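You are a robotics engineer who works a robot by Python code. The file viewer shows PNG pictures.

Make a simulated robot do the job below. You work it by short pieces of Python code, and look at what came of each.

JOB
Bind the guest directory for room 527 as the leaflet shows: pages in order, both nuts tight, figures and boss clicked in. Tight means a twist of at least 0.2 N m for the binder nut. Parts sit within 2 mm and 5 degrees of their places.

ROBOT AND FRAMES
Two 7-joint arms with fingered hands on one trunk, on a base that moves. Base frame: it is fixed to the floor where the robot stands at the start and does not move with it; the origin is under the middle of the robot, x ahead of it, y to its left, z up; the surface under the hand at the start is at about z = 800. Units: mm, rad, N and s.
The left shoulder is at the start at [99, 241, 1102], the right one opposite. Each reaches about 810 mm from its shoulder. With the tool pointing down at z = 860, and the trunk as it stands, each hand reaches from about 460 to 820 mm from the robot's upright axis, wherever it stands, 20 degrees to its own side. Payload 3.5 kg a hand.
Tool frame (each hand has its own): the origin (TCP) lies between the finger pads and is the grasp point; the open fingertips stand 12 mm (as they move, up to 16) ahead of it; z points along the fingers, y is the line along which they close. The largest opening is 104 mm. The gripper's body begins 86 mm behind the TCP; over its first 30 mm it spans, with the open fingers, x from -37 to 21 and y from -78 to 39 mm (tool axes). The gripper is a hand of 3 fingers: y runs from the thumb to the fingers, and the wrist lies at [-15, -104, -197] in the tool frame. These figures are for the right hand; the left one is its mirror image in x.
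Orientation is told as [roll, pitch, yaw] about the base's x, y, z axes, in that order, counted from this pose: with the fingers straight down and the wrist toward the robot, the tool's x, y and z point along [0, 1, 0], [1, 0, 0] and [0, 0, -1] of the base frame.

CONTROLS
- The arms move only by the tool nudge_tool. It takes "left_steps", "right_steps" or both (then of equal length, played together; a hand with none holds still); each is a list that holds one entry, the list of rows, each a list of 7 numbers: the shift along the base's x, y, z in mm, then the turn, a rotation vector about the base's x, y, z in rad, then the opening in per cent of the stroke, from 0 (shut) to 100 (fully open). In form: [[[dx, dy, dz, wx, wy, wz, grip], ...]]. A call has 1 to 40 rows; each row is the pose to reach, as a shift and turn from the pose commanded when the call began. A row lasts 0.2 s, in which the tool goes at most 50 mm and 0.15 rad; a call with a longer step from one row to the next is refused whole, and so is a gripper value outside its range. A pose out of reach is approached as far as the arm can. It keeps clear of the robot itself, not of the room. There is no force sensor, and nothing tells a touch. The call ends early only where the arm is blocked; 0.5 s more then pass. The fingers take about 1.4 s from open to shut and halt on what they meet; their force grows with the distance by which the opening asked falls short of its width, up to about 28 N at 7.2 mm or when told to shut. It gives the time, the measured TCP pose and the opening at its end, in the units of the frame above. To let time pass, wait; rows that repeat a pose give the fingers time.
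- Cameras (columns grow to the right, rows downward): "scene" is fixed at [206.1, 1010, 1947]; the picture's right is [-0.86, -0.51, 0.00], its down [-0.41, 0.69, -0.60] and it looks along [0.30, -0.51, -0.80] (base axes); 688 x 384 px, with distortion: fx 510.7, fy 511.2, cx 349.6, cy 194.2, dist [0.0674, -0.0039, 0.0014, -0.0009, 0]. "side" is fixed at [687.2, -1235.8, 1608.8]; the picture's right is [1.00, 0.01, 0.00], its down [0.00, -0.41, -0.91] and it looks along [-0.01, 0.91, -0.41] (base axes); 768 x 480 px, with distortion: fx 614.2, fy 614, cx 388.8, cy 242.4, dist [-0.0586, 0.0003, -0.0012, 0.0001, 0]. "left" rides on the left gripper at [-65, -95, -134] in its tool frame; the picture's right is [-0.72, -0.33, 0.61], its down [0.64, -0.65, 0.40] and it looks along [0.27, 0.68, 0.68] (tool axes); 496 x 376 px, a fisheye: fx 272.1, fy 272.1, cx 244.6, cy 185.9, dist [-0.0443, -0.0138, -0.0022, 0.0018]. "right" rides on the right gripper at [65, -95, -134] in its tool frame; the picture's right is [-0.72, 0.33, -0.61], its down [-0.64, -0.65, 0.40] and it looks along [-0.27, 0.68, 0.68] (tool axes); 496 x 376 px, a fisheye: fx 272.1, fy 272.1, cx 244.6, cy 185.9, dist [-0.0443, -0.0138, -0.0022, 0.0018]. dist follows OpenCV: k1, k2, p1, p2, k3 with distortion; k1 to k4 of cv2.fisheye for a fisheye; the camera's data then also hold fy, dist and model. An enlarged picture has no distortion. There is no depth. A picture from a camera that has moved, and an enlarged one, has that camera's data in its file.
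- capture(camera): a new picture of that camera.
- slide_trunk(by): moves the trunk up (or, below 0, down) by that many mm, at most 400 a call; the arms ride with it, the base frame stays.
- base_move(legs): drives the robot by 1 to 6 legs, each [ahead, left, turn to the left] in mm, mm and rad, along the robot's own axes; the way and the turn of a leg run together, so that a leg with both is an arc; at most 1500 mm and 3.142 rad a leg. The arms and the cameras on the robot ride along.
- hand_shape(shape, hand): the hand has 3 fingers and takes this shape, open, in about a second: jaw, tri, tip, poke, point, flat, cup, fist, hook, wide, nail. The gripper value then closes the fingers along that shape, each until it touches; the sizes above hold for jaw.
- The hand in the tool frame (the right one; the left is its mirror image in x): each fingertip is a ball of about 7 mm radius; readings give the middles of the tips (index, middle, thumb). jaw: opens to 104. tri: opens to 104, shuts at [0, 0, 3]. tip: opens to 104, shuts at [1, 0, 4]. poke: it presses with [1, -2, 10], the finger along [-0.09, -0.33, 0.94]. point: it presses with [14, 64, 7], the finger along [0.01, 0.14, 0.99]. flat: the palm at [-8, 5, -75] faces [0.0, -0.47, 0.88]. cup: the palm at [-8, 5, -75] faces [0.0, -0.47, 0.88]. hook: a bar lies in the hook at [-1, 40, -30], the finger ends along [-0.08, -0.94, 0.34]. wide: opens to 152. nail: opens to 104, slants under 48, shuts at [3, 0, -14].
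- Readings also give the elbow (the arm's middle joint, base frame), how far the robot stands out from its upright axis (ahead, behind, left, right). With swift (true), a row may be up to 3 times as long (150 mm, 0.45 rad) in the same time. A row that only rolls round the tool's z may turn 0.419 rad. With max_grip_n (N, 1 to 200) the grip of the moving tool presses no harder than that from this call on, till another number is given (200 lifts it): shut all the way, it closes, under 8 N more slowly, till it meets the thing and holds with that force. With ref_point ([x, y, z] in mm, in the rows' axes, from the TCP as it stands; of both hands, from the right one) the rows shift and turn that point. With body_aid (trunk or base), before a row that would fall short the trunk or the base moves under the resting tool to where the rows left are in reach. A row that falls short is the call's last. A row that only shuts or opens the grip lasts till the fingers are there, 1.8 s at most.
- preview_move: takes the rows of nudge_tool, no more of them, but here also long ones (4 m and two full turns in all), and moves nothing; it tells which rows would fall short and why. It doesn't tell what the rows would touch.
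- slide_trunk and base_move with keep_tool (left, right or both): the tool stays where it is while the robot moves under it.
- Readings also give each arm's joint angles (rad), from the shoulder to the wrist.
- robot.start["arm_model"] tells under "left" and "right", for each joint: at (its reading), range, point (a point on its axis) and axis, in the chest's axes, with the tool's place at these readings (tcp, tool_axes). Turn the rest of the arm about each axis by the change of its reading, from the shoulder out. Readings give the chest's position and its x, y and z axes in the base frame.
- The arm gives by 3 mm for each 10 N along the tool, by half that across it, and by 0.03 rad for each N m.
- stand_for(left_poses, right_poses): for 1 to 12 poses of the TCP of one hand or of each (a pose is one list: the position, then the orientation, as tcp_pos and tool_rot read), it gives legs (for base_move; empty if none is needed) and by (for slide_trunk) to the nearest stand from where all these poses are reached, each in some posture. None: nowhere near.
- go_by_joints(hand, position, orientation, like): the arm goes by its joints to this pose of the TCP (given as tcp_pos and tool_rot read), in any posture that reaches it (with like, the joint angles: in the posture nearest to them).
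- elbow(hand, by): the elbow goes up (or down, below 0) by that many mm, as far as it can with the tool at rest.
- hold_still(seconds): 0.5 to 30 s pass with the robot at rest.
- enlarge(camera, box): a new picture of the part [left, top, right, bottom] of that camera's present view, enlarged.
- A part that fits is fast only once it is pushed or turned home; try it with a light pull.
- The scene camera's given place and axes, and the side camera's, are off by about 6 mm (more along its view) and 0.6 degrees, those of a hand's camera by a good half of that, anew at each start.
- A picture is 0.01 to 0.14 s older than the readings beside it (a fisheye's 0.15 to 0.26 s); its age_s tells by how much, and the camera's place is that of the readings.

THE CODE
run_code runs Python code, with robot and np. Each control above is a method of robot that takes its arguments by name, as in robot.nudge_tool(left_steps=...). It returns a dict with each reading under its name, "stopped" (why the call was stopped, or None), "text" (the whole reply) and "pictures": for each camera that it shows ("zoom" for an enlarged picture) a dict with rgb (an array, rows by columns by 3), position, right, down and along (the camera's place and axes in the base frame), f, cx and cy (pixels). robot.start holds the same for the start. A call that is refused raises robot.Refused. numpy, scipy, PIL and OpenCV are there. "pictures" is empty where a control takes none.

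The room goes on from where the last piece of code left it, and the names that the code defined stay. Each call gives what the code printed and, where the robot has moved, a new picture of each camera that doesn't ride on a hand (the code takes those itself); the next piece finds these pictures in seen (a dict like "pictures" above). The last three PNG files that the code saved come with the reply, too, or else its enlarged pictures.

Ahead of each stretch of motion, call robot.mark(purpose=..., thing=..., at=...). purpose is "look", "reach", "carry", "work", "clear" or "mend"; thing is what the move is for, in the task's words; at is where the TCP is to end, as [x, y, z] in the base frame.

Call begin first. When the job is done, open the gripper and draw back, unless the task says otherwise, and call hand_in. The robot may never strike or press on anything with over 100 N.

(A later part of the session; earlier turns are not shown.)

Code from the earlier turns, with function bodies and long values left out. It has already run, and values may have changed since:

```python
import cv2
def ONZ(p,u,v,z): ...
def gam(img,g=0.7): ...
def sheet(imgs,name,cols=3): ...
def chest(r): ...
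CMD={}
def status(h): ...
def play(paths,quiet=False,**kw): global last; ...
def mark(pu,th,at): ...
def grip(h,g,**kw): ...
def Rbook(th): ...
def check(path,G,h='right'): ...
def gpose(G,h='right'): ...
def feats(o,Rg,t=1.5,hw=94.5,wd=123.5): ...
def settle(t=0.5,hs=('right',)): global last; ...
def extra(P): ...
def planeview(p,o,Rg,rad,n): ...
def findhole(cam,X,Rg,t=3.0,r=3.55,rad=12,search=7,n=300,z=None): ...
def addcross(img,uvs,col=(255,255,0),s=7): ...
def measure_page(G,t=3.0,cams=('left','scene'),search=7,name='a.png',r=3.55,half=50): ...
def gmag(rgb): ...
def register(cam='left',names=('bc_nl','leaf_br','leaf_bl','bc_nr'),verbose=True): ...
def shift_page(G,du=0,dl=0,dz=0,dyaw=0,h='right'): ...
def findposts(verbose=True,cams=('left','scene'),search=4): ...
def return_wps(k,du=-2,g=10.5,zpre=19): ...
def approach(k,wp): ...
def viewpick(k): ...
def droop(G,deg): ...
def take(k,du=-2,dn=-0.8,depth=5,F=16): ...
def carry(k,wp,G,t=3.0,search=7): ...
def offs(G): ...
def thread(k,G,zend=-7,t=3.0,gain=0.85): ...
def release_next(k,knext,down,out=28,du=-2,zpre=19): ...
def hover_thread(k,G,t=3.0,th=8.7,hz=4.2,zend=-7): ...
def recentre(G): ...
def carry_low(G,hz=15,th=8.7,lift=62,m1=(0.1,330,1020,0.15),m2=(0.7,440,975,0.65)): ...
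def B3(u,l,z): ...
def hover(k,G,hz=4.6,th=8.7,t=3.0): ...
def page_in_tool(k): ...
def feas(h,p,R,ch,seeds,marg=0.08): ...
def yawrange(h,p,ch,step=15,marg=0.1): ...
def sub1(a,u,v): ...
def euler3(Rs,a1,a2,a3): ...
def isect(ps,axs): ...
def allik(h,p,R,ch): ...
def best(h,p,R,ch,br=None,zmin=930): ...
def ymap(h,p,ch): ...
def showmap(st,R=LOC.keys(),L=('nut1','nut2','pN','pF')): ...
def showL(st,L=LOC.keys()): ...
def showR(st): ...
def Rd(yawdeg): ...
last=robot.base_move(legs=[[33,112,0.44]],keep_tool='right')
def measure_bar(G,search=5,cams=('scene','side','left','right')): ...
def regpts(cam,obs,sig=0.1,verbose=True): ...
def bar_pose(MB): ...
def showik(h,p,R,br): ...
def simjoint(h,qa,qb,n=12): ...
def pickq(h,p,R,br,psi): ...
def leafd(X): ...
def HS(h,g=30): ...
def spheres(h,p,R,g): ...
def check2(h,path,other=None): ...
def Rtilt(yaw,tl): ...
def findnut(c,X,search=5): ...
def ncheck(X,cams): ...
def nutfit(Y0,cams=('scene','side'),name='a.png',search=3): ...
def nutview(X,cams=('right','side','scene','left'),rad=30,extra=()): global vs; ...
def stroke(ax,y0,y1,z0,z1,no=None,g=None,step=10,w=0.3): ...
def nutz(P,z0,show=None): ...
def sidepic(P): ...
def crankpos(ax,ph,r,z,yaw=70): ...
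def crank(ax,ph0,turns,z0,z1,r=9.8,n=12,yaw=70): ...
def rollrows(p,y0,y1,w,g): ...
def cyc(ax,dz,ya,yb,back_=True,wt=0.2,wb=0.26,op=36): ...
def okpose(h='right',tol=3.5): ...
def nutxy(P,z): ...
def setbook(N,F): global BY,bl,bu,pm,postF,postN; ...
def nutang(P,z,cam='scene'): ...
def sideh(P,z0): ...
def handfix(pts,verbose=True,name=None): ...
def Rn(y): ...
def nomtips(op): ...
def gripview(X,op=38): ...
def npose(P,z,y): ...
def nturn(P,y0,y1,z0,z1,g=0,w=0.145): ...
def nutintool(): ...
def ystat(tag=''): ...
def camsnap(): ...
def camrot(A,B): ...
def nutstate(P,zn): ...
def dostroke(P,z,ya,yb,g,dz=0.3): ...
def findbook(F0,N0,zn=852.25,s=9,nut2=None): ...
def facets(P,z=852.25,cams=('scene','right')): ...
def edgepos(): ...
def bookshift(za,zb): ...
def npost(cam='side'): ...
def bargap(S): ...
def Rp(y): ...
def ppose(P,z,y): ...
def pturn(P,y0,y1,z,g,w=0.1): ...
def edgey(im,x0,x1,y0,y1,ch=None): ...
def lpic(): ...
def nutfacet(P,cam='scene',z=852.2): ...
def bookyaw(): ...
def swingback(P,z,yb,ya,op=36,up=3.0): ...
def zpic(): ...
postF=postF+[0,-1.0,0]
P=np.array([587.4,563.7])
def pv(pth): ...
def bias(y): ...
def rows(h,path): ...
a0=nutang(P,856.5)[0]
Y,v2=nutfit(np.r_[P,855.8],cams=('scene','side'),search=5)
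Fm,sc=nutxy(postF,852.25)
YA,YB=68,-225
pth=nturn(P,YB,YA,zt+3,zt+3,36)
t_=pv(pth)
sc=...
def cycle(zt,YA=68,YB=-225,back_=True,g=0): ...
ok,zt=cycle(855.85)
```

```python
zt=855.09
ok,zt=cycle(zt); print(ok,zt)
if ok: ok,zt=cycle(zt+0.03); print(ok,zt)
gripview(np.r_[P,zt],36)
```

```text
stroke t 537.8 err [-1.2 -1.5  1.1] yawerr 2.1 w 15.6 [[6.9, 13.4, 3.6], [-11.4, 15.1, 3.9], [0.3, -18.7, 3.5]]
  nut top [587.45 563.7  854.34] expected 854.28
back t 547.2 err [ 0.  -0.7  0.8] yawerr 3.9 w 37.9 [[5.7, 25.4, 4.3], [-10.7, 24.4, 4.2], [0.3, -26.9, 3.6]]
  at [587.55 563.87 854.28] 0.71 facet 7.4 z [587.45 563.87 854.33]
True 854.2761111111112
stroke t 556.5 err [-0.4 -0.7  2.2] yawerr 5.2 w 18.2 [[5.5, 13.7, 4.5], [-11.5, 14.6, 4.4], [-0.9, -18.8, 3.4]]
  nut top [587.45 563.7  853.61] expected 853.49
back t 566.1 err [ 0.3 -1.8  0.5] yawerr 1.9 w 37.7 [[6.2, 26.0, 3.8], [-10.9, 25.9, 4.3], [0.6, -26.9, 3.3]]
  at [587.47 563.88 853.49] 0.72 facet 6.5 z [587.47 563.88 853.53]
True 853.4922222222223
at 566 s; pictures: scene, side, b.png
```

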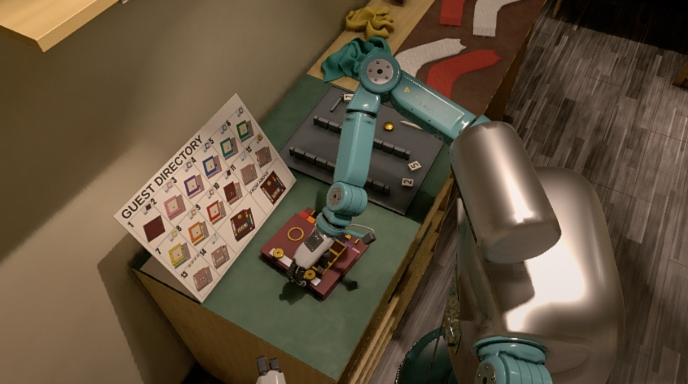

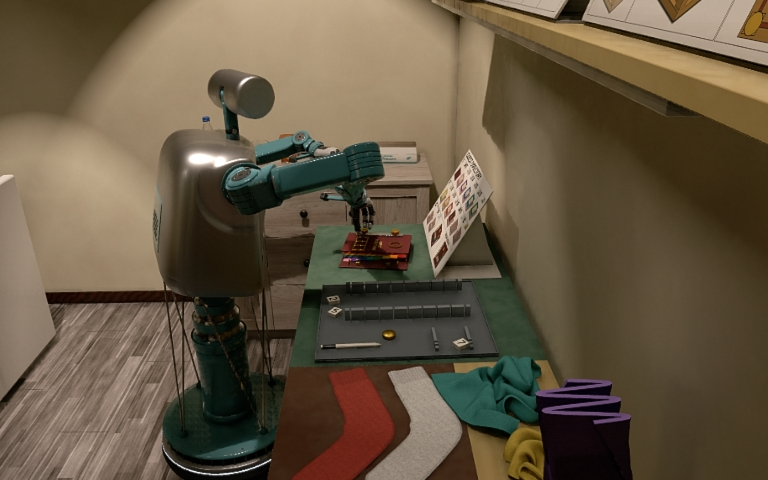

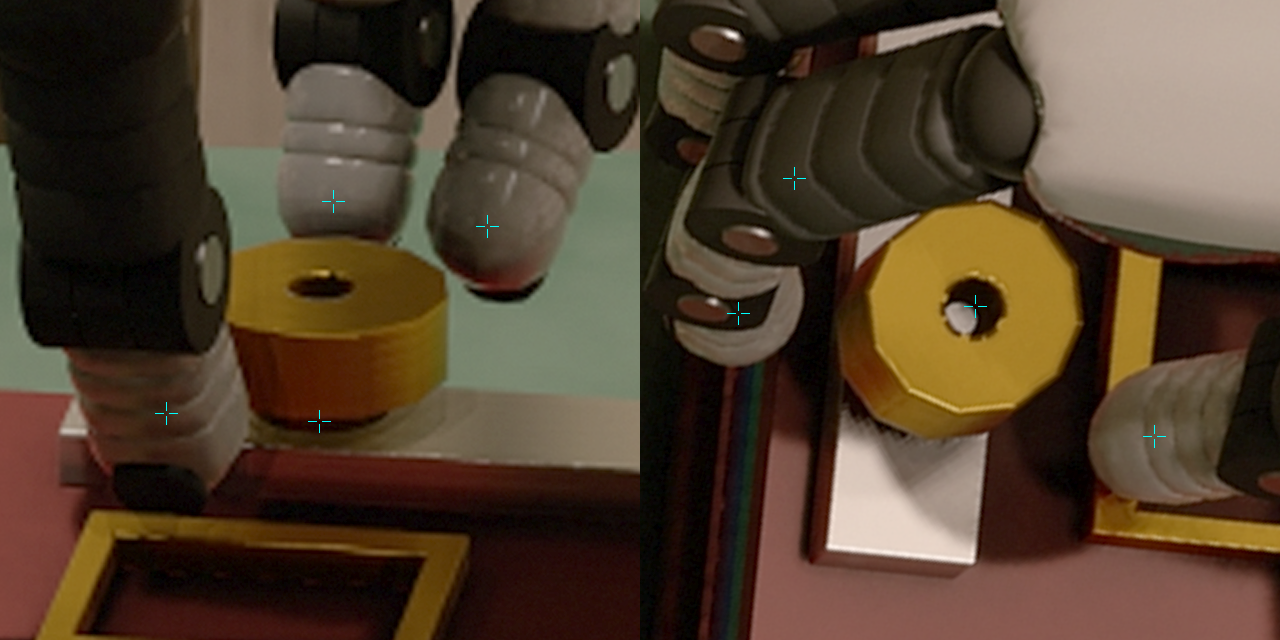

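```python
ok,zt=cycle(853.53); print(ok,zt)
print('far',nutz(postF,852.25), nutxy(postF,852.25))
gripview(np.r_[P,zt],36)
```

```text
stroke t 575.2 err [-0.4 -2.4  2. ] yawerr 0.8 w 16.0 [[6.9, 13.2, 3.7], [-10.5, 16.0, 3.1], [-0.6, -17.5, 3.2]]
  nut top [587.44 563.7  852.87] expected 852.72
back t 584.6 err [-0.6 -0.8  0.2] yawerr 3.2 w 36.9 [[5.5, 25.2, 4.2], [-11.2, 26.4, 3.3], [-0.4, -26.9, 2.7]]
  at [587.56 564.01 852.72] 0.74 facet 8.4 z [587.46 564.01 852.88]
True 852.7161111111111
far [687.05 553.75 852.24] (array([687.28, 553.82, 852.25]), np.float64(0.7628349066478558))
at 585 s; pictures: scene, side, b.png
```

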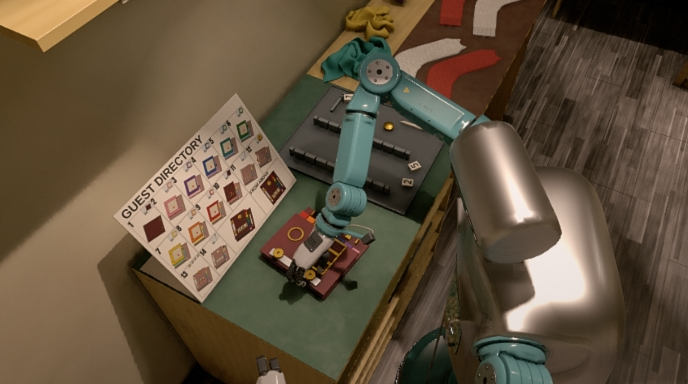

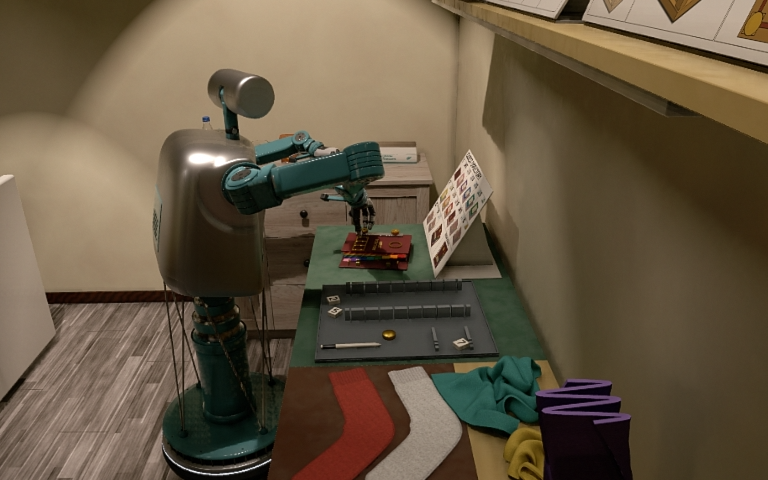

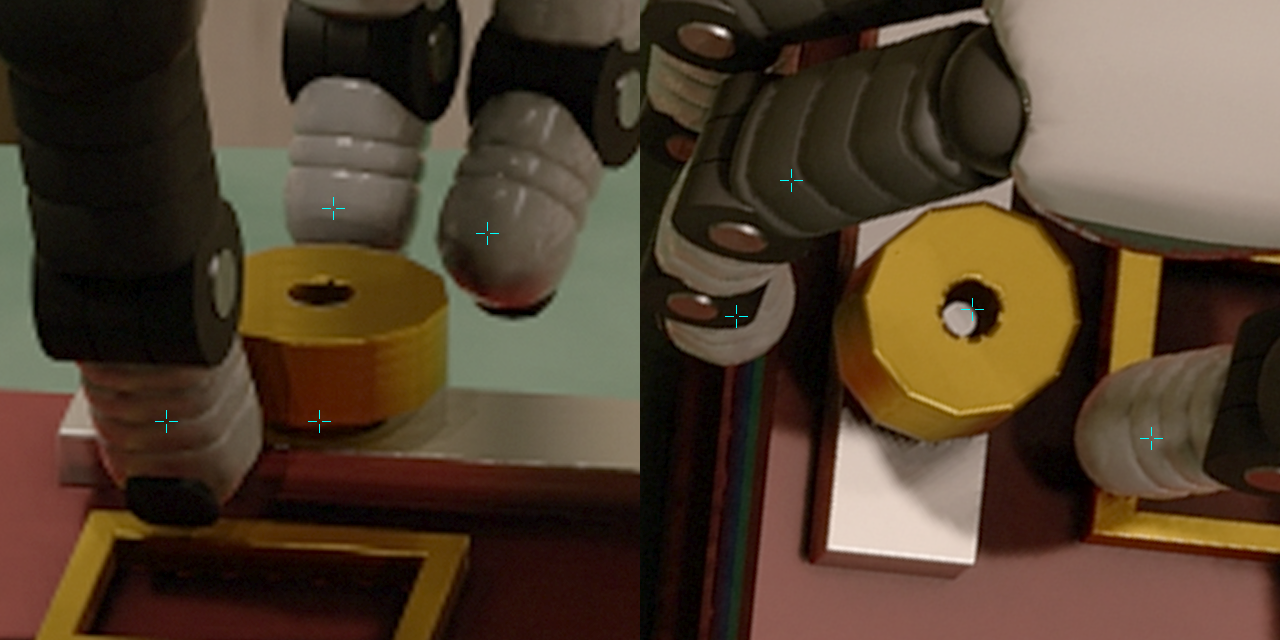

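```python
zt=852.85; zc=852.6
def lagpic(z):
    v=findhole('right',np.r_[P,z],Rbook(0),0.0,r=3.3,search=4,rad=15,n=450); Y=ONZ(*v['ob'],z); a,vv=nutang(Y,z,'right'); return a,Y,gam(vv['rgb'],0.7)
hist=[]; ims=[]
mark('work','binder nut',npose(P,zc,-130)[0])
p,R=npose(P,zc,68); play({'right':[(p,R,18),(p,R,0),(p,R,0)]+nturn(P,68,-45,zc,zc-0.3,0)},quiet=True,max_grip_n=9); ystat('s')
a,Y,im=lagpic(852.55); print('yaw -45 facet',a,Y.round(1),'scene',nutang(nutxy(P,852.55)[0],852.55)[0],'in hand',(a+45)%30); ims.append(im); ims.append(cv2.resize(zpic(),(360,360)))
sheet(ims,'a.png',2)
```

```text
s t 589.6 err [-3.1 -0.5  0.2] yawerr 1.8 w 17.6 [[5.7, 13.5, 2.9], [-10.9, 13.1, 3.5], [-0.6, -13.6, 3.2]]
yaw -45 facet 25.9 [585.6 562.7 852.6] scene 0.9 in hand 10.900000000000006
at 590 s; pictures: scene, side, a.png
```

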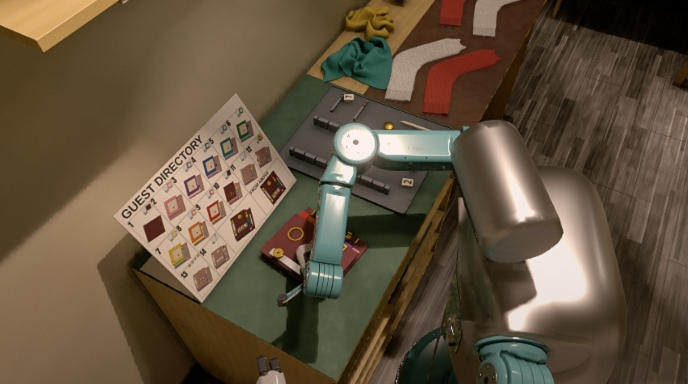

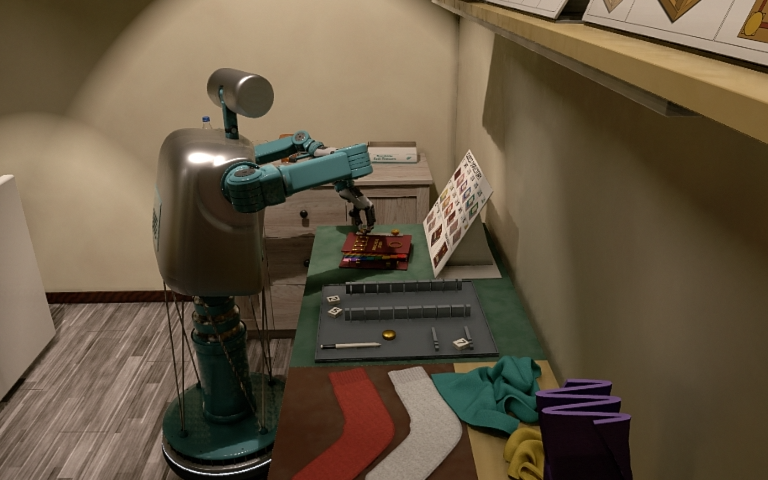

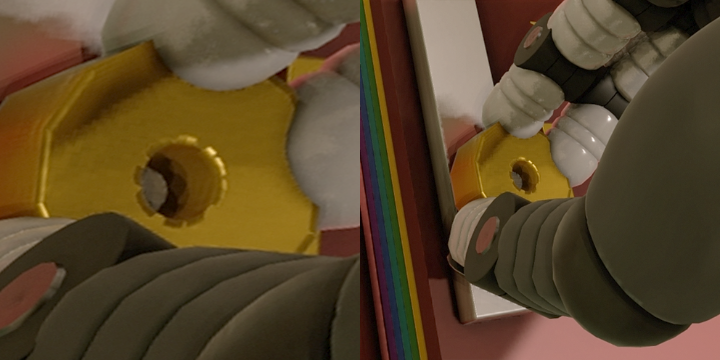

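```python
nutview(np.r_[P,849.1],rad=30,extra=[np.r_[P,852.55]])
print(nutz(P,852.55), last['right_fingertips'])
```

```text
[587.65 563.7  852.63] [[5.7, 13.5, 2.9], [-10.9, 13.1, 3.5], [-0.6, -13.6, 3.2]]
at 590 s; pictures: b.png
```

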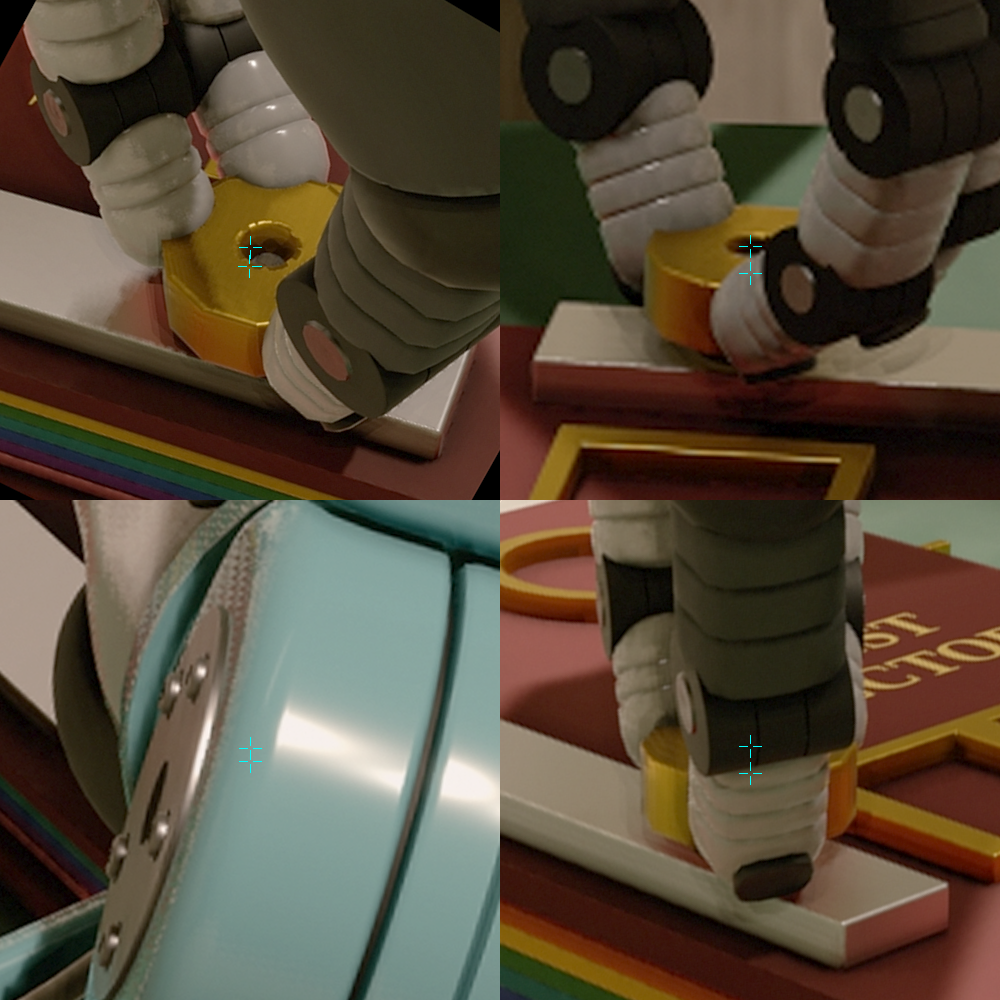

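```python
y=-45; ims=[cv2.resize(zpic(),(480,480))]; last_a=10.9; lag=0
for k in range(3):
    play({'right':nturn(P,y,y-25,zc-0.3,zc-0.3,0)},quiet=True); y-=25; ystat('s')
    a,Y,im=lagpic(852.45); ih=(a-y)%30; d=(ih-last_a+8)%30-8; lag+=d; last_a=ih
    print('yaw',y,'facet',a,Y.round(1),'in hand %.1f'%ih,'d %.1f lag %.1f'%(d,lag),'z',nutz(P,852.45).round(2)); ims.append(cv2.resize(zpic(),(480,480)))
    if lag>7 or last['right_grip_width']<9: break
sheet(ims,'a.png',4)
```

```text
s t 590.9 err [-1.8 -0.   1.6] yawerr -0.4 w 18.4 [[6.0, 13.8, 2.9], [-10.9, 13.1, 3.5], [-1.6, -14.7, 1.4]]
yaw -70 facet 29.7 [585.2 563.3 852.4] in hand 9.7 d -1.2 lag -1.2 z [586.04 563.7  852.37]
s t 592.2 err [-1.8 -0.2  1.8] yawerr 3.1 w 18.4 [[6.0, 13.8, 2.9], [-10.9, 13.1, 3.5], [-1.6, -14.7, 1.4]]
yaw -95 facet 5.0 [584.2 561.4 852.4] in hand 10.0 d 0.3 lag -0.9 z [585.2  563.7  853.51]
s t 593.5 err [-0.8  0.1  1.3] yawerr 3.3 w 18.2 [[6.0, 13.8, 2.9], [-10.9, 13.1, 3.5], [-1.6, -14.7, 1.4]]
yaw -120 facet 12.2 [586.4 563.9 852.4] in hand 12.2 d 2.2 lag 1.3 z [589.09 563.7  853.32]
at 593 s; pictures: scene, side, a.png
```

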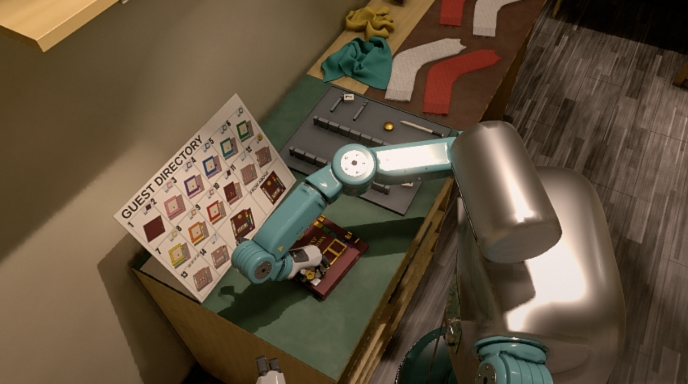

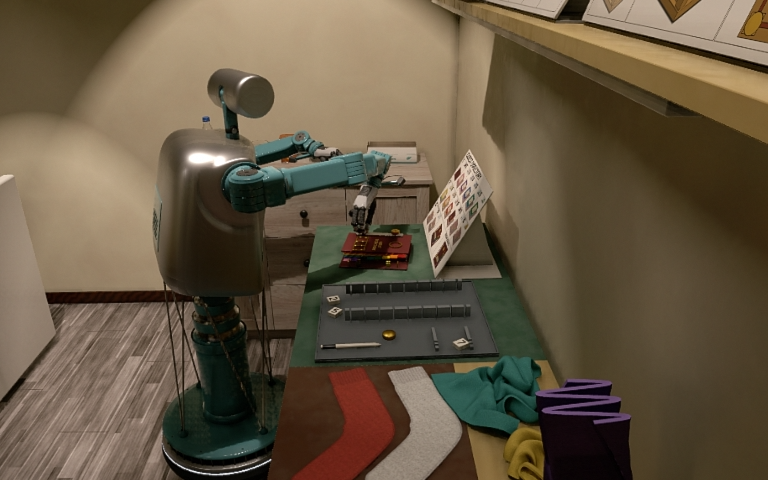

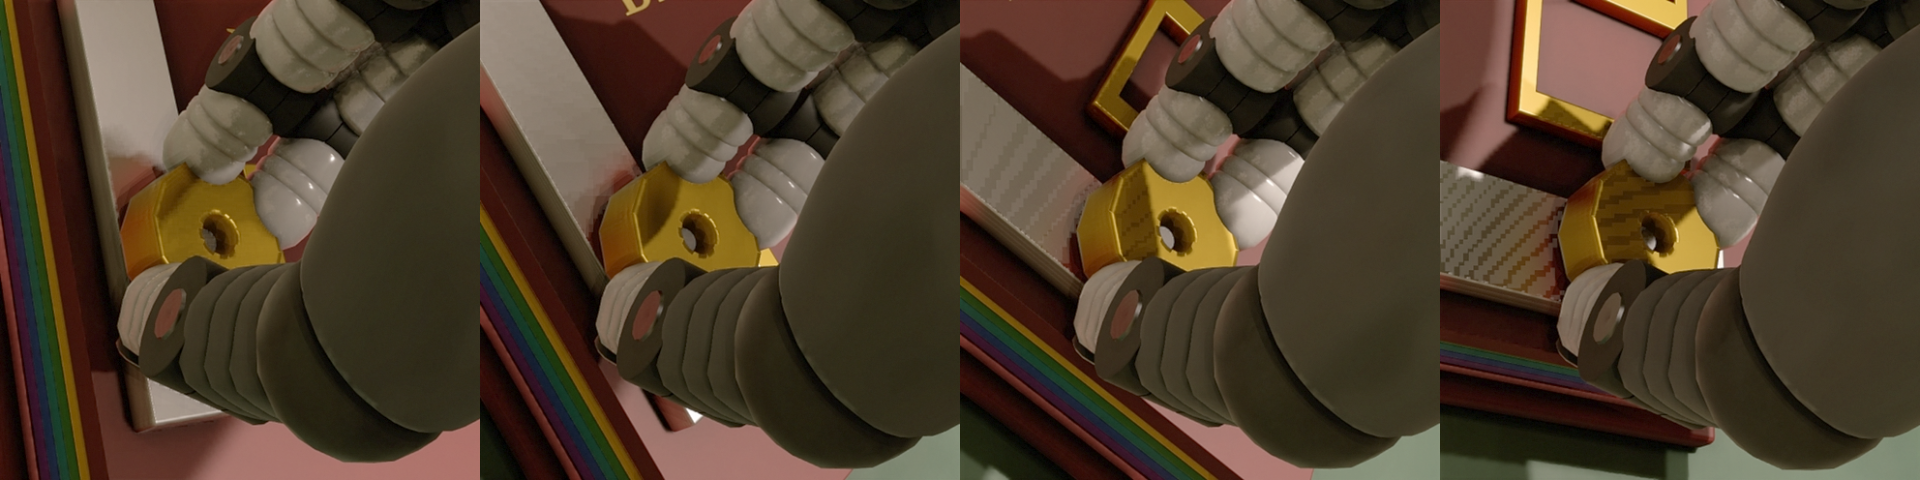

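```python
ims=[cv2.resize(zpic(),(480,480))]
print('far',nutxy(postF,852.25),'near',nutxy(P,852.35))
for k in range(3):
    play({'right':nturn(P,y,y-20,zc-0.3,zc-0.3,0)},quiet=True); y-=20; ystat('s')
    a,Y,im=lagpic(852.3); ih=(a-y)%30; d=(ih-last_a+6)%30-6; lag+=d; last_a=ih
    Xn,sc=nutxy(P,852.3)
    print('yaw',y,'facet',a,Y.round(1),'in hand %.1f'%ih,'d %.1f lag %.1f'%(d,lag),'near',Xn.round(1),'%.2f'%sc,nutang(Xn,852.3)[0],'far',nutxy(postF,852.25)[0].round(1)); ims.append(cv2.resize(zpic(),(480,480)))
    if d>6 or lag>12 or last['right_grip_width']<9: break
sheet(ims,'a.png',4)
```

```text
far (array([689.35, 549.7 , 852.25]), np.float64(0.21671783967209257)) near (array([587.8 , 564.11, 852.35]), np.float64(0.761199551504724))
s t 594.7 err [ 1.2 -1.1  2.5] yawerr 4.5 w 16.5 [[5.9, 12.0, 1.8], [-10.9, 13.1, 3.5], [0.1, -14.2, 2.7]]
yaw -140 facet 3.0 [585.  564.9 852.3] in hand 23.0 d 10.8 lag 12.1 near [587.8 564.1 852.3] 0.74 5.8 far [691.6 557.3 852.2]
at 595 s; pictures: scene, side, a.png
```

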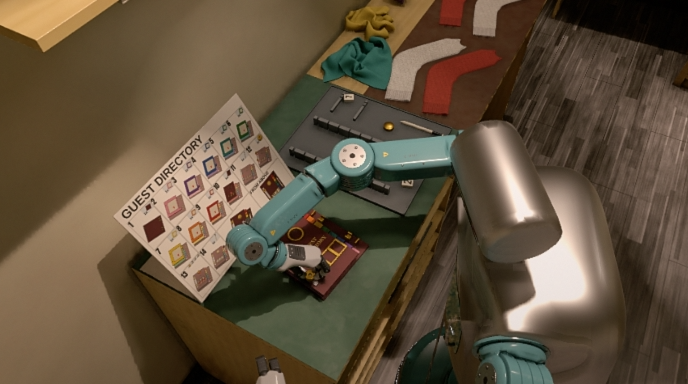

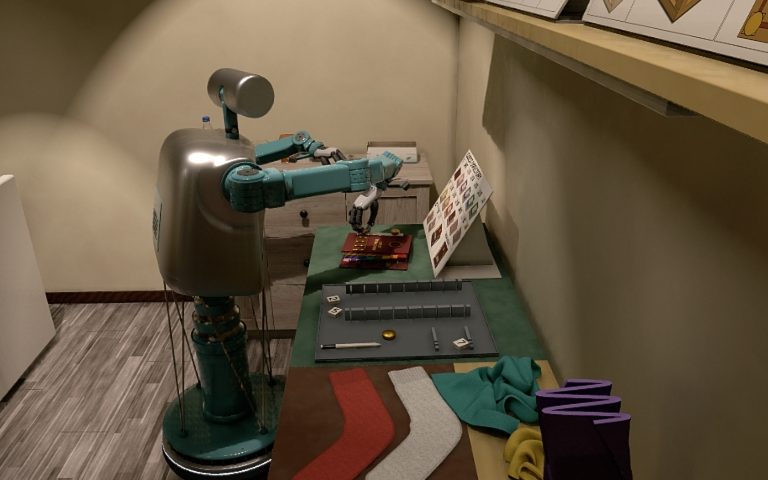

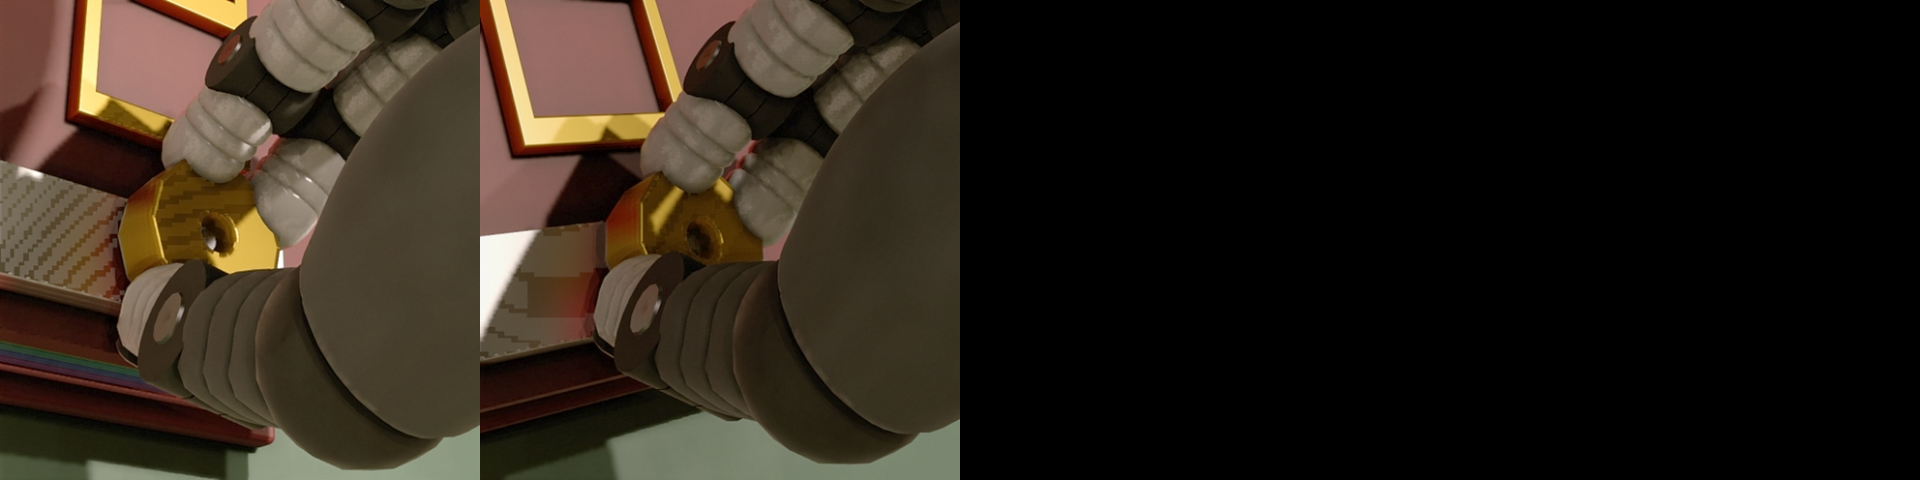

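```python
ims=[cv2.resize(zpic(),(480,480))]
play({'right':nturn(P,y,y-20,zc-0.3,zc-0.3,0)},quiet=True); y-=20; ystat('s'); settle(0.5,())
a,Y,im=lagpic(852.3); ih=(a-y)%30; d=(ih-last_a+4)%30-4; lag+=d; last_a=ih
Xn,sc=nutxy(P,852.3)
print('yaw',y,'facet',a,Y.round(1),'in hand %.1f'%ih,'d %.1f lag %.1f'%(d,lag),'near',Xn.round(1),'%.2f'%sc,nutang(Xn,852.3)[0],'far',nutxy(postF,852.25),nutz(P,852.3)); ims.append(cv2.resize(zpic(),(480,480)))
sheet(ims,'a.png',2); nutview(np.r_[P,849.1],rad=30,extra=[np.r_[P,852.3]])
```

```text
s t 595.9 err [ 2.7 -1.2  0.1] yawerr 4.6 w 15.3 [[6.6, 11.5, 3.4], [-11.0, 13.9, 4.2], [-2.4, -14.8, 2.2]]
yaw -160 facet 0.8 [586.9 564.5 852.3] in hand 10.8 d 17.8 lag 29.9 near [587.6 564.2 852.3] 0.61 28.9 far (array([684.21, 551.63, 852.25]), np.float64(0.4247873611133353)) [587.68 563.7  852.34]
at 596 s; pictures: scene, side, a.png, b.png
```

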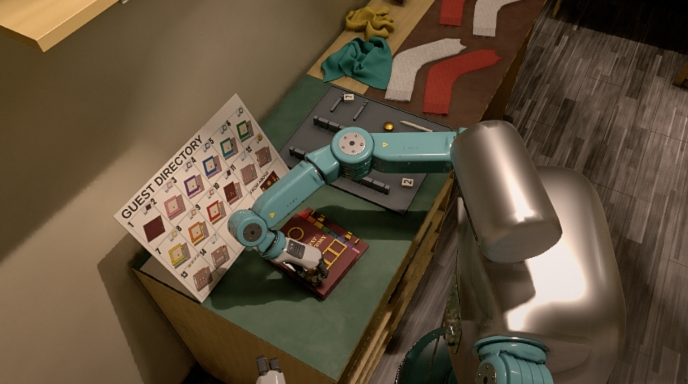

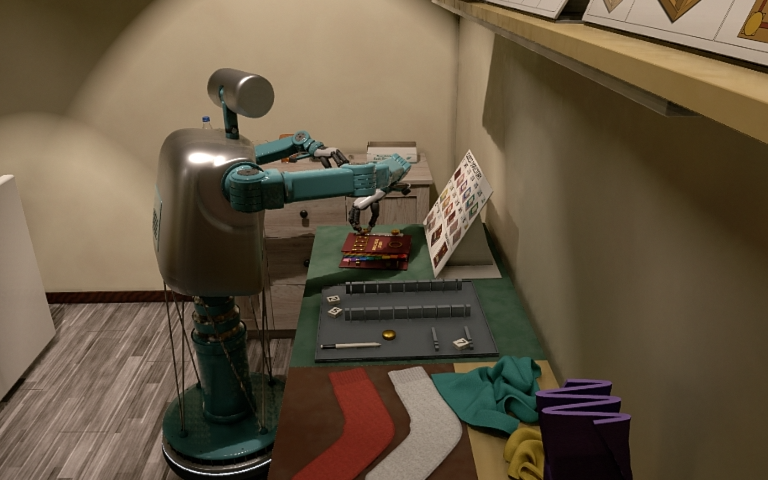

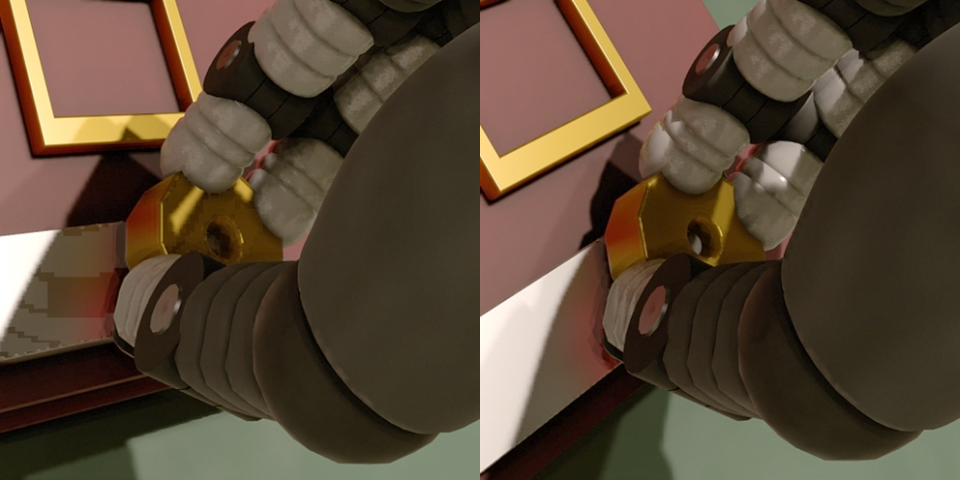

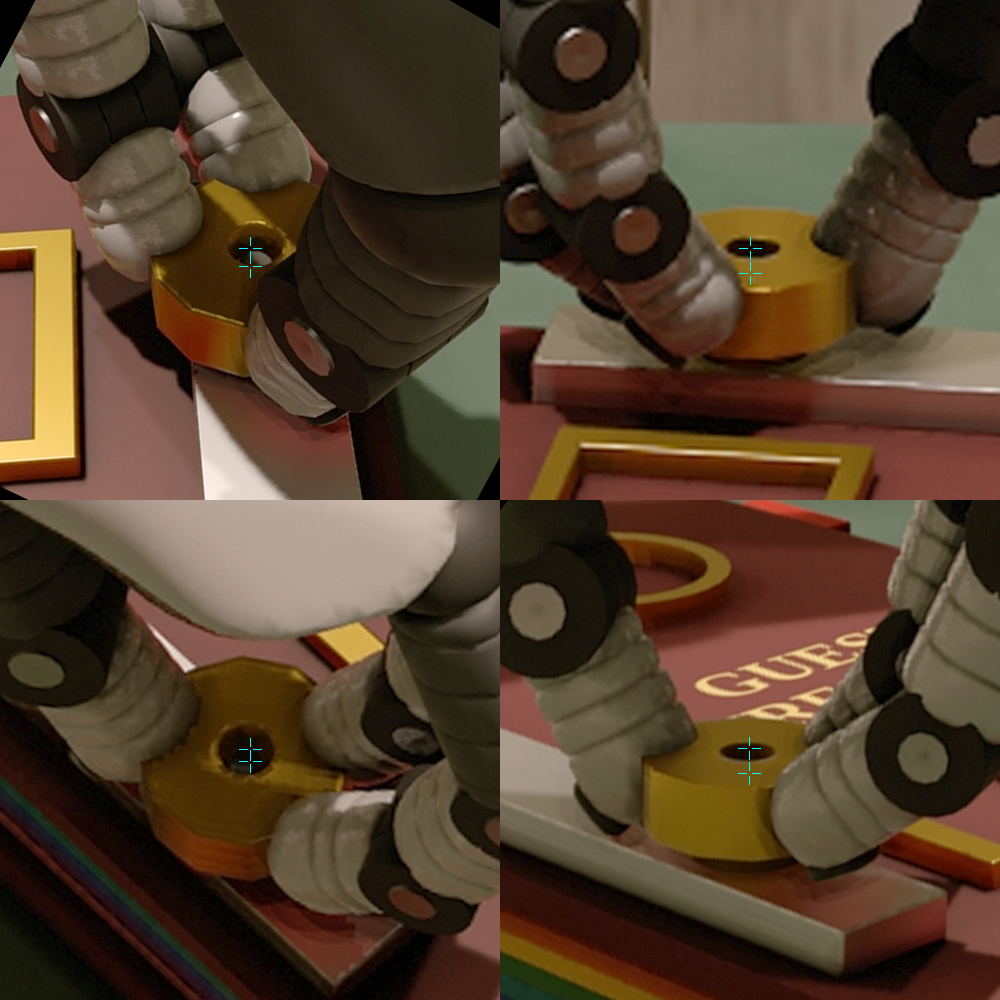

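```python
A=camsnap(); fa=facets(P,852.3)[0]
mark('clear','binder nut',CMD['right'][0])
grip('right',36,quiet=True); settle(0.6,())
B=camsnap(); camrot(A,B); ystat('open')
o,ims,Ys=facets(P,852.3); sheet(ims,'a.png',2)
```

```text
facets [28.7, 0.5] at [587.63 564.16]
  n 139 book 78 median res 0.59 mrad turn [ 3.2 -2.9  0.7] shift [-1.7   0.37  1.32]
open t 598.7 err [-0.3 -1.   2.9] yawerr 4.5 w 38.8 [[5.8, 25.2, 4.7], [-11.0, 25.6, 3.7], [0.6, -30.0, 2.5]]
   facets [27.4, 27.4] at [587.52 564.13]
at 599 s; pictures: scene, side, a.png
```

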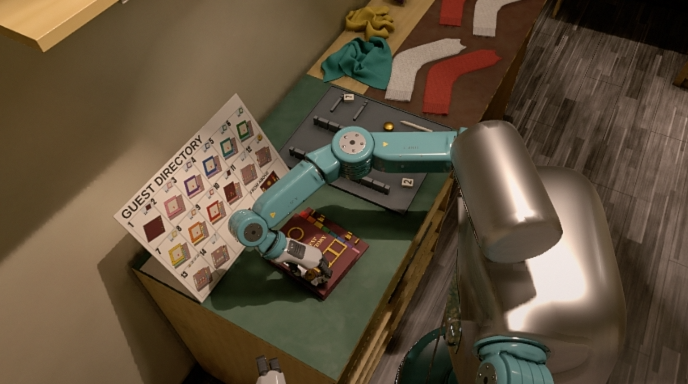

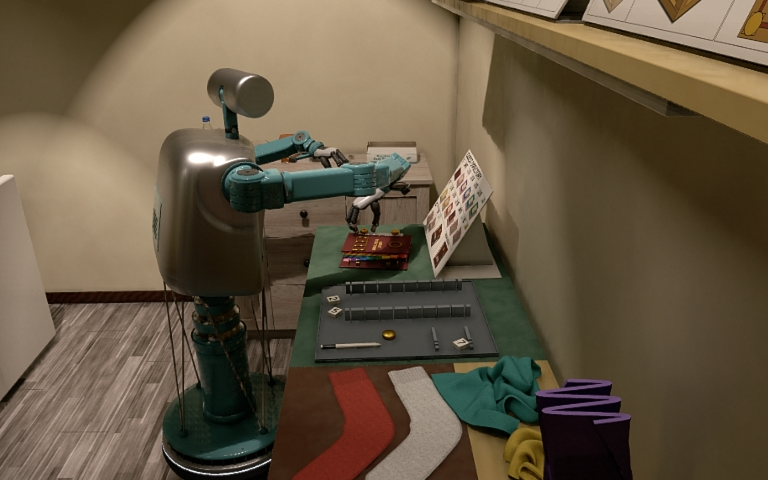

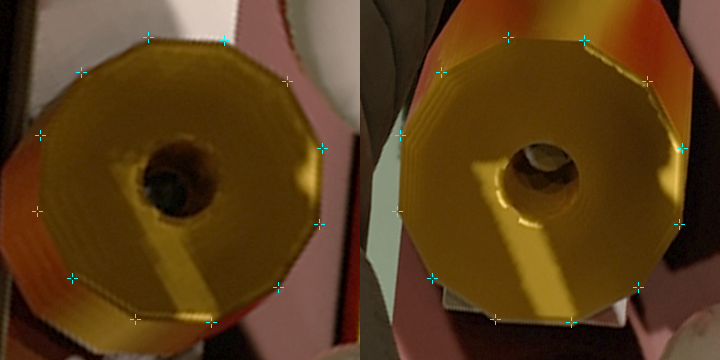

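```python
ch=chest(last)
PALM=np.array([-8,5,-75.]); PAD=np.array([-2.5,96,-17.])
def fpose(Pn,z,y,tl,pt): R=Rtilt(y,tl); return np.r_[Pn[:2],z]-R@pt,R
for nm,pt,tl in (('palm',PALM,28),('pads',PAD,18)):
  for Pn in ([587,564],[587,604],[687,554],[685,580]):
    print(nm,Pn)
    for br in (1,-1):
        s=[]
        for y_ in range(150,-1,-15):
            b=best('right',*fpose(np.array(Pn,float),850,y_,tl,pt),ch,br,zmin=900)
            s.append('   .      ' if b is None else '%d/%4.1f/%4.1f'%(int(b[1]*10),b[0][5],b[0][6]))
        print('  ',br,' | '.join(s))
print(list(range(150,-1,-15)))
```

```text
palm [587, 564]
   1 7/ 1.3/ 1.3 | 9/ 1.0/ 1.5 | 9/ 0.9/ 1.9 | 7/ 0.6/ 2.2 | 4/ 0.2/-1.0 | 2/ 0.6/-1.0 | 0/ 1.0/-0.8 |    .       | 0/ 1.5/-0.5 | 1/ 1.7/-0.6 | 2/ 1.8/-0.5
   -1 5/-1.4/-1.7 | 7/-1.2/-1.4 | 9/-1.0/-1.2 | 7/-0.7/-0.9 | 6/-0.5/-0.3 | 5/-0.5/ 0.6 | 4/-0.8/ 1.1 | 4/-1.2/ 1.3 | 4/-1.5/ 1.5 | 2/-1.7/ 2.4 | 2/-1.8/ 2.6
palm [587, 604]
   1 6/ 1.4/ 1.3 | 7/ 1.0/ 1.5 | 9/ 0.7/ 1.7 | 8/ 0.4/ 2.1 | 4/ 0.2/-1.1 | 1/ 0.6/-1.0 |    .       |    .       | 0/ 1.4/-0.6 | 2/ 1.6/-0.7 | 2/ 1.8/-0.6
   -1 5/-1.4/-1.7 | 7/-1.2/-1.5 | 8/-0.9/-1.2 | 8/-0.7/-0.8 | 7/-0.5/-0.2 | 6/-0.6/ 0.5 | 5/-0.8/ 1.0 | 5/-1.2/ 1.3 | 5/-1.5/ 1.4 | 3/-1.7/ 2.3 | 2/-1.8/ 2.5
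palm [687, 554]
   1    .       | 6/ 1.4/ 1.2 | 9/ 1.0/ 1.4 | 10/ 0.7/ 1.7 | 9/ 0.3/ 2.0 | 4/ 0.3/-0.8 | 1/ 0.7/-0.8 |    .       |    .       | 1/ 1.4/-0.7 | 2/ 1.6/-0.8
   -1    .       | 5/-1.5/-1.8 | 7/-1.2/-1.5 | 9/-0.9/-1.2 | 9/-0.6/-0.8 | 8/-0.5/-0.2 | 7/-0.6/ 0.6 | 6/-0.8/ 1.0 | 6/-1.2/ 1.3 | 5/-1.5/ 1.4 | 3/-1.6/ 2.3
palm [685, 580]
   1    .       | 4/ 1.6/ 1.3 | 8/ 1.0/ 1.4 | 9/ 0.6/ 1.6 | 9/ 0.3/ 2.0 | 4/ 0.3/-0.8 | 1/ 0.7/-0.9 |    .       |    .       | 1/ 1.4/-0.7 | 2/ 1.6/-0.8
   -1    .       | 4/-1.6/-1.8 | 7/-1.2/-1.5 | 8/-0.9/-1.2 | 10/-0.5/-0.9 | 8/-0.5/-0.1 | 7/-0.6/ 0.6 | 7/-0.9/ 1.1 | 7/-1.2/ 1.3 | 5/-1.5/ 1.5 | 3/-1.6/ 2.3
pads [587, 564]
   1 5/ 1.5/ 1.1 | 8/ 1.2/ 1.5 | 9/ 1.0/ 1.9 | 6/ 1.1/ 2.3 | 2/ 0.1/-2.5 | 1/ 0.7/-2.8 |    .       |    .       | 0/ 1.8/-0.7 | 2/ 1.7/-0.4 | 1/ 1.8/-0.3
   -1 4/-1.6/-1.9 | 6/-1.3/-1.5 | 8/-1.1/-1.2 | 6/-1.1/-0.8 | 3/-0.9/-0.4 | 1/-0.9/ 0.2 | 0/-1.1/ 0.7 | 0/-1.5/ 1.2 | 0/-1.9/ 1.5 | 2/-1.7/ 2.8 | 1/-1.8/ 2.8
pads [587, 604]
   1 4/ 1.6/ 1.1 | 8/ 1.2/ 1.5 | 10/ 1.0/ 1.9 | 6/ 0.7/ 2.3 | 4/ 0.2/-2.6 | 2/ 0.8/-2.7 |    .       |    .       | 2/ 1.7/-0.7 | 2/ 1.8/-0.5 | 1/ 1.9/-0.5
   -1 3/-1.6/-1.9 | 6/-1.3/-1.5 | 8/-1.1/-1.2 | 6/-1.1/-0.8 | 4/-0.9/-0.3 | 2/-0.9/ 0.3 | 1/-1.1/ 0.8 | 1/-1.5/ 1.2 | 2/-1.8/ 2.3 | 2/-1.8/ 2.6 | 1/-1.9/ 2.7
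pads [687, 554]
   1    .       |    .       | 8/ 1.2/ 1.5 | 10/ 0.9/ 1.8 | 7/ 0.5/ 2.2 | 4/ 0.2/-2.4 | 2/ 0.8/-2.6 |    .       | 0/ 1.3/-0.6 | 2/ 1.6/-0.7 | 2/ 1.7/-0.6
   -1    .       |    .       | 6/-1.4/-1.5 | 9/-1.1/-1.2 | 7/-1.0/-0.7 | 5/-0.9/-0.3 | 3/-0.9/ 0.4 | 2/-1.2/ 0.9 | 2/-1.5/ 1.2 | 3/-1.7/ 2.3 | 2/-1.7/ 2.6
pads [685, 580]
   1    .       |    .       | 8/ 1.2/ 1.5 | 10/ 0.9/ 1.9 | 7/ 0.4/ 2.2 | 4/ 0.3/-2.5 | 2/ 0.9/-2.7 |    .       | 0/ 1.3/-0.7 | 3/ 1.6/-0.7 | 3/ 1.7/-0.6
   -1    .       |    .       | 6/-1.3/-1.5 | 9/-1.1/-1.1 | 7/-1.0/-0.7 | 5/-0.9/-0.2 | 3/-0.9/ 0.5 | 2/-1.2/ 1.0 | 2/-1.6/ 1.3 | 3/-1.6/ 2.3 | 3/-1.7/ 2.5
[150, 135, 120, 105, 90, 75, 60, 45, 30, 15, 0]
at 599 s; pictures: none, as the robot has not moved
```

```python
P=np.array([587.5,564.1]); P2_=P+[-2,40]; zc=853.0
p,R=CMD['right']
back_=[(p+[0,0,3.5],R,36)]+nturn(P,-160,-58,zc+3,zc+3,36)[:-1]+[(*npose(P,zc+1.5,-58),36),(*npose(P,zc,-58),36)]
f=np.array([0.06,0.2,0.4,0.6,0.8,0.94,1.0])
drag=[(*npose(P+(P2_-P)*a,zc,-58-11*a),0) for a in f]
t_=pv(back_+drag); print(t_); check2('right',back_+drag,other=[(*CMD['left'],14)])
if 'every' in t_:
    mark('mend','guest directory',drag[-1][0])
    play({'right':back_},quiet=True); ystat('back')
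    gripview(np.r_[P,852.3],36)
    print(nutz(P,852.3))
    nutview(np.r_[P,849.1],rad=34,extra=[np.r_[P,852.3]])
```

```text
every row is in reach
leaflet   137  135  133  133  136  140  146  155  164  176  188  186  181  177  174  174  182  183  183  184  185  185  185
zmin      843  844  844  844  844  844  844  844  844  844  844  844  844  844  842  841  842  842  842  842  842  842  842
other     190  184  173  163  149  135  121  109   98   89   82   79   79   83   87   87   84   77   68   59   51   45   43
ikerr       0    0    0    0    0    0    0    0    0    0    0    0    0    0    0    0    0    0    0    0    0    0    0
marg       18   14    9    5    2    1    1    2    4    6    9   12   16   20   22   22   22   20   19   16   14   12   11
q end [ 1.94 -0.3  -2.06  1.03 -1.35  1.89 -0.29] elbow [ 524.  444. 1131.]
back t 602.6 err [-0.6 -1.7  1.4] yawerr 5.2 w 36.8 [[5.8, 25.2, 4.7], [-11.0, 25.6, 3.7], [-0.4, -26.8, 2.5]]
[587.48 564.1  852.42]
at 603 s; pictures: scene, side, b.png
```

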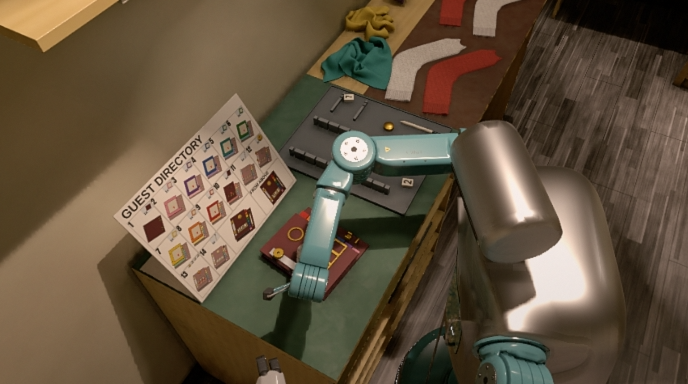

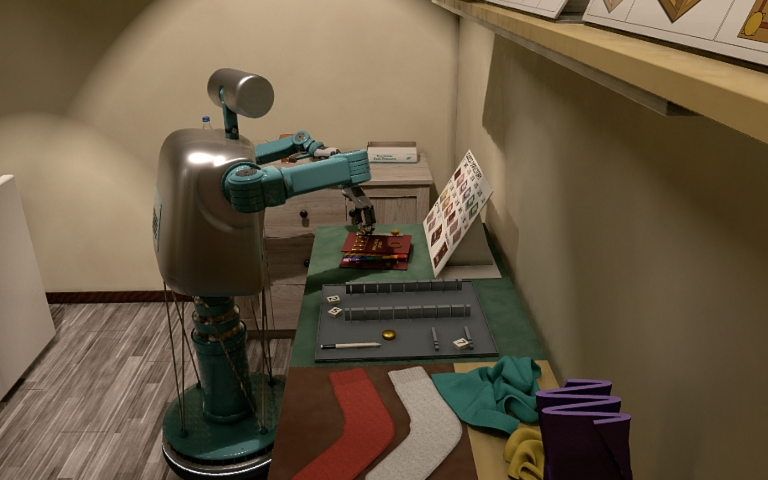

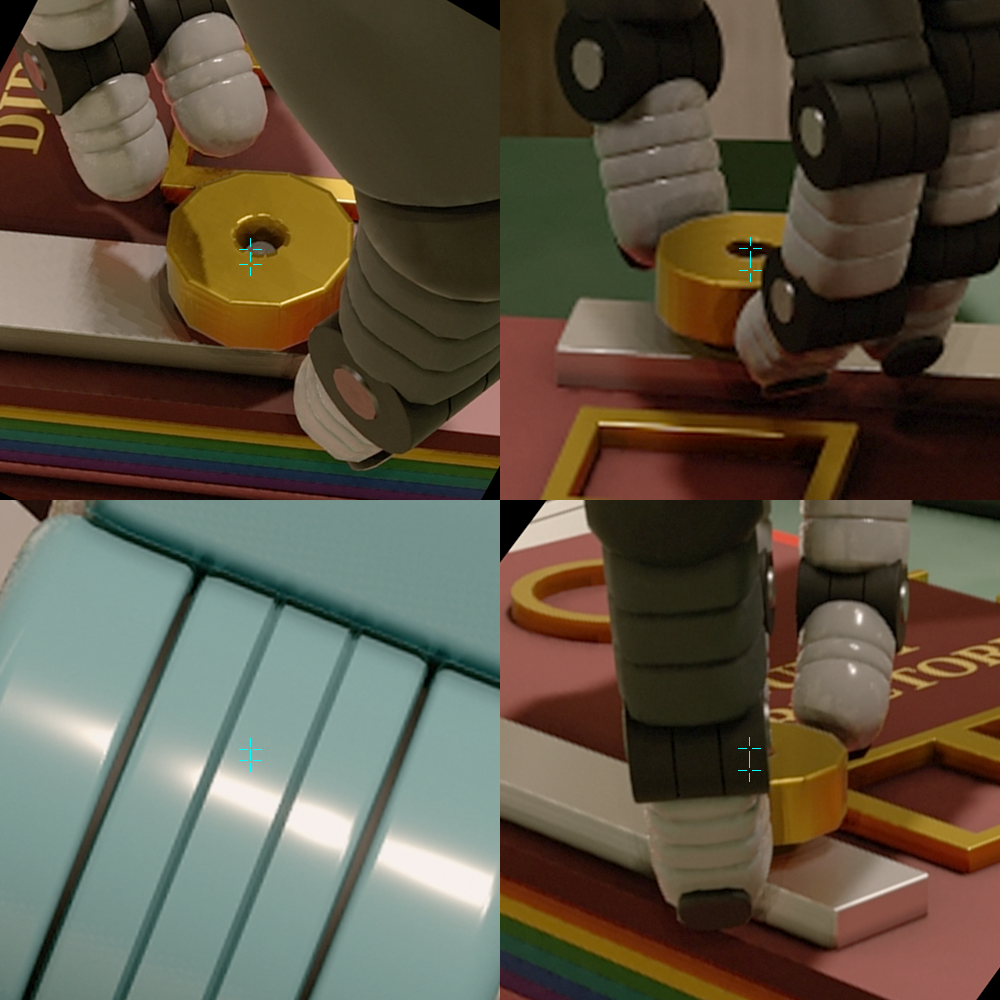

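```python
p,R=CMD['right']
play({'right':[(p,R,18),(p,R,0),(p,R,0)]+drag},quiet=True,max_grip_n=7); ystat('drag')
X,sc=nutxy(postF+[-2,25,0],852.25); print(X,sc)
v=findhole('scene',np.r_[postF[:2]+[-2,25],852.25],Rbook(0),0.0,r=3.3,search=14,rad=28,n=450); print(ONZ(*v['ob'],852.25),v['score'])
print(nutz(P2_,852.35))
nutview(np.r_[P2_,849.1],rad=34,extra=[np.r_[P2_,852.3]])
```

```text
drag t 606.0 err [ 2.4 -4.2  0.5] yawerr 7.2 w 18.4 [[6.9, 15.4, 4.2], [-10.8, 19.0, 4.3], [0.2, -13.4, 3.5]]
[684.41 575.19 852.25] 0.7799066139097565
[684.45 575.2  852.25] 0.8389903500900585
[583.5  604.1  851.35]
at 606 s; pictures: scene, side, b.png
```

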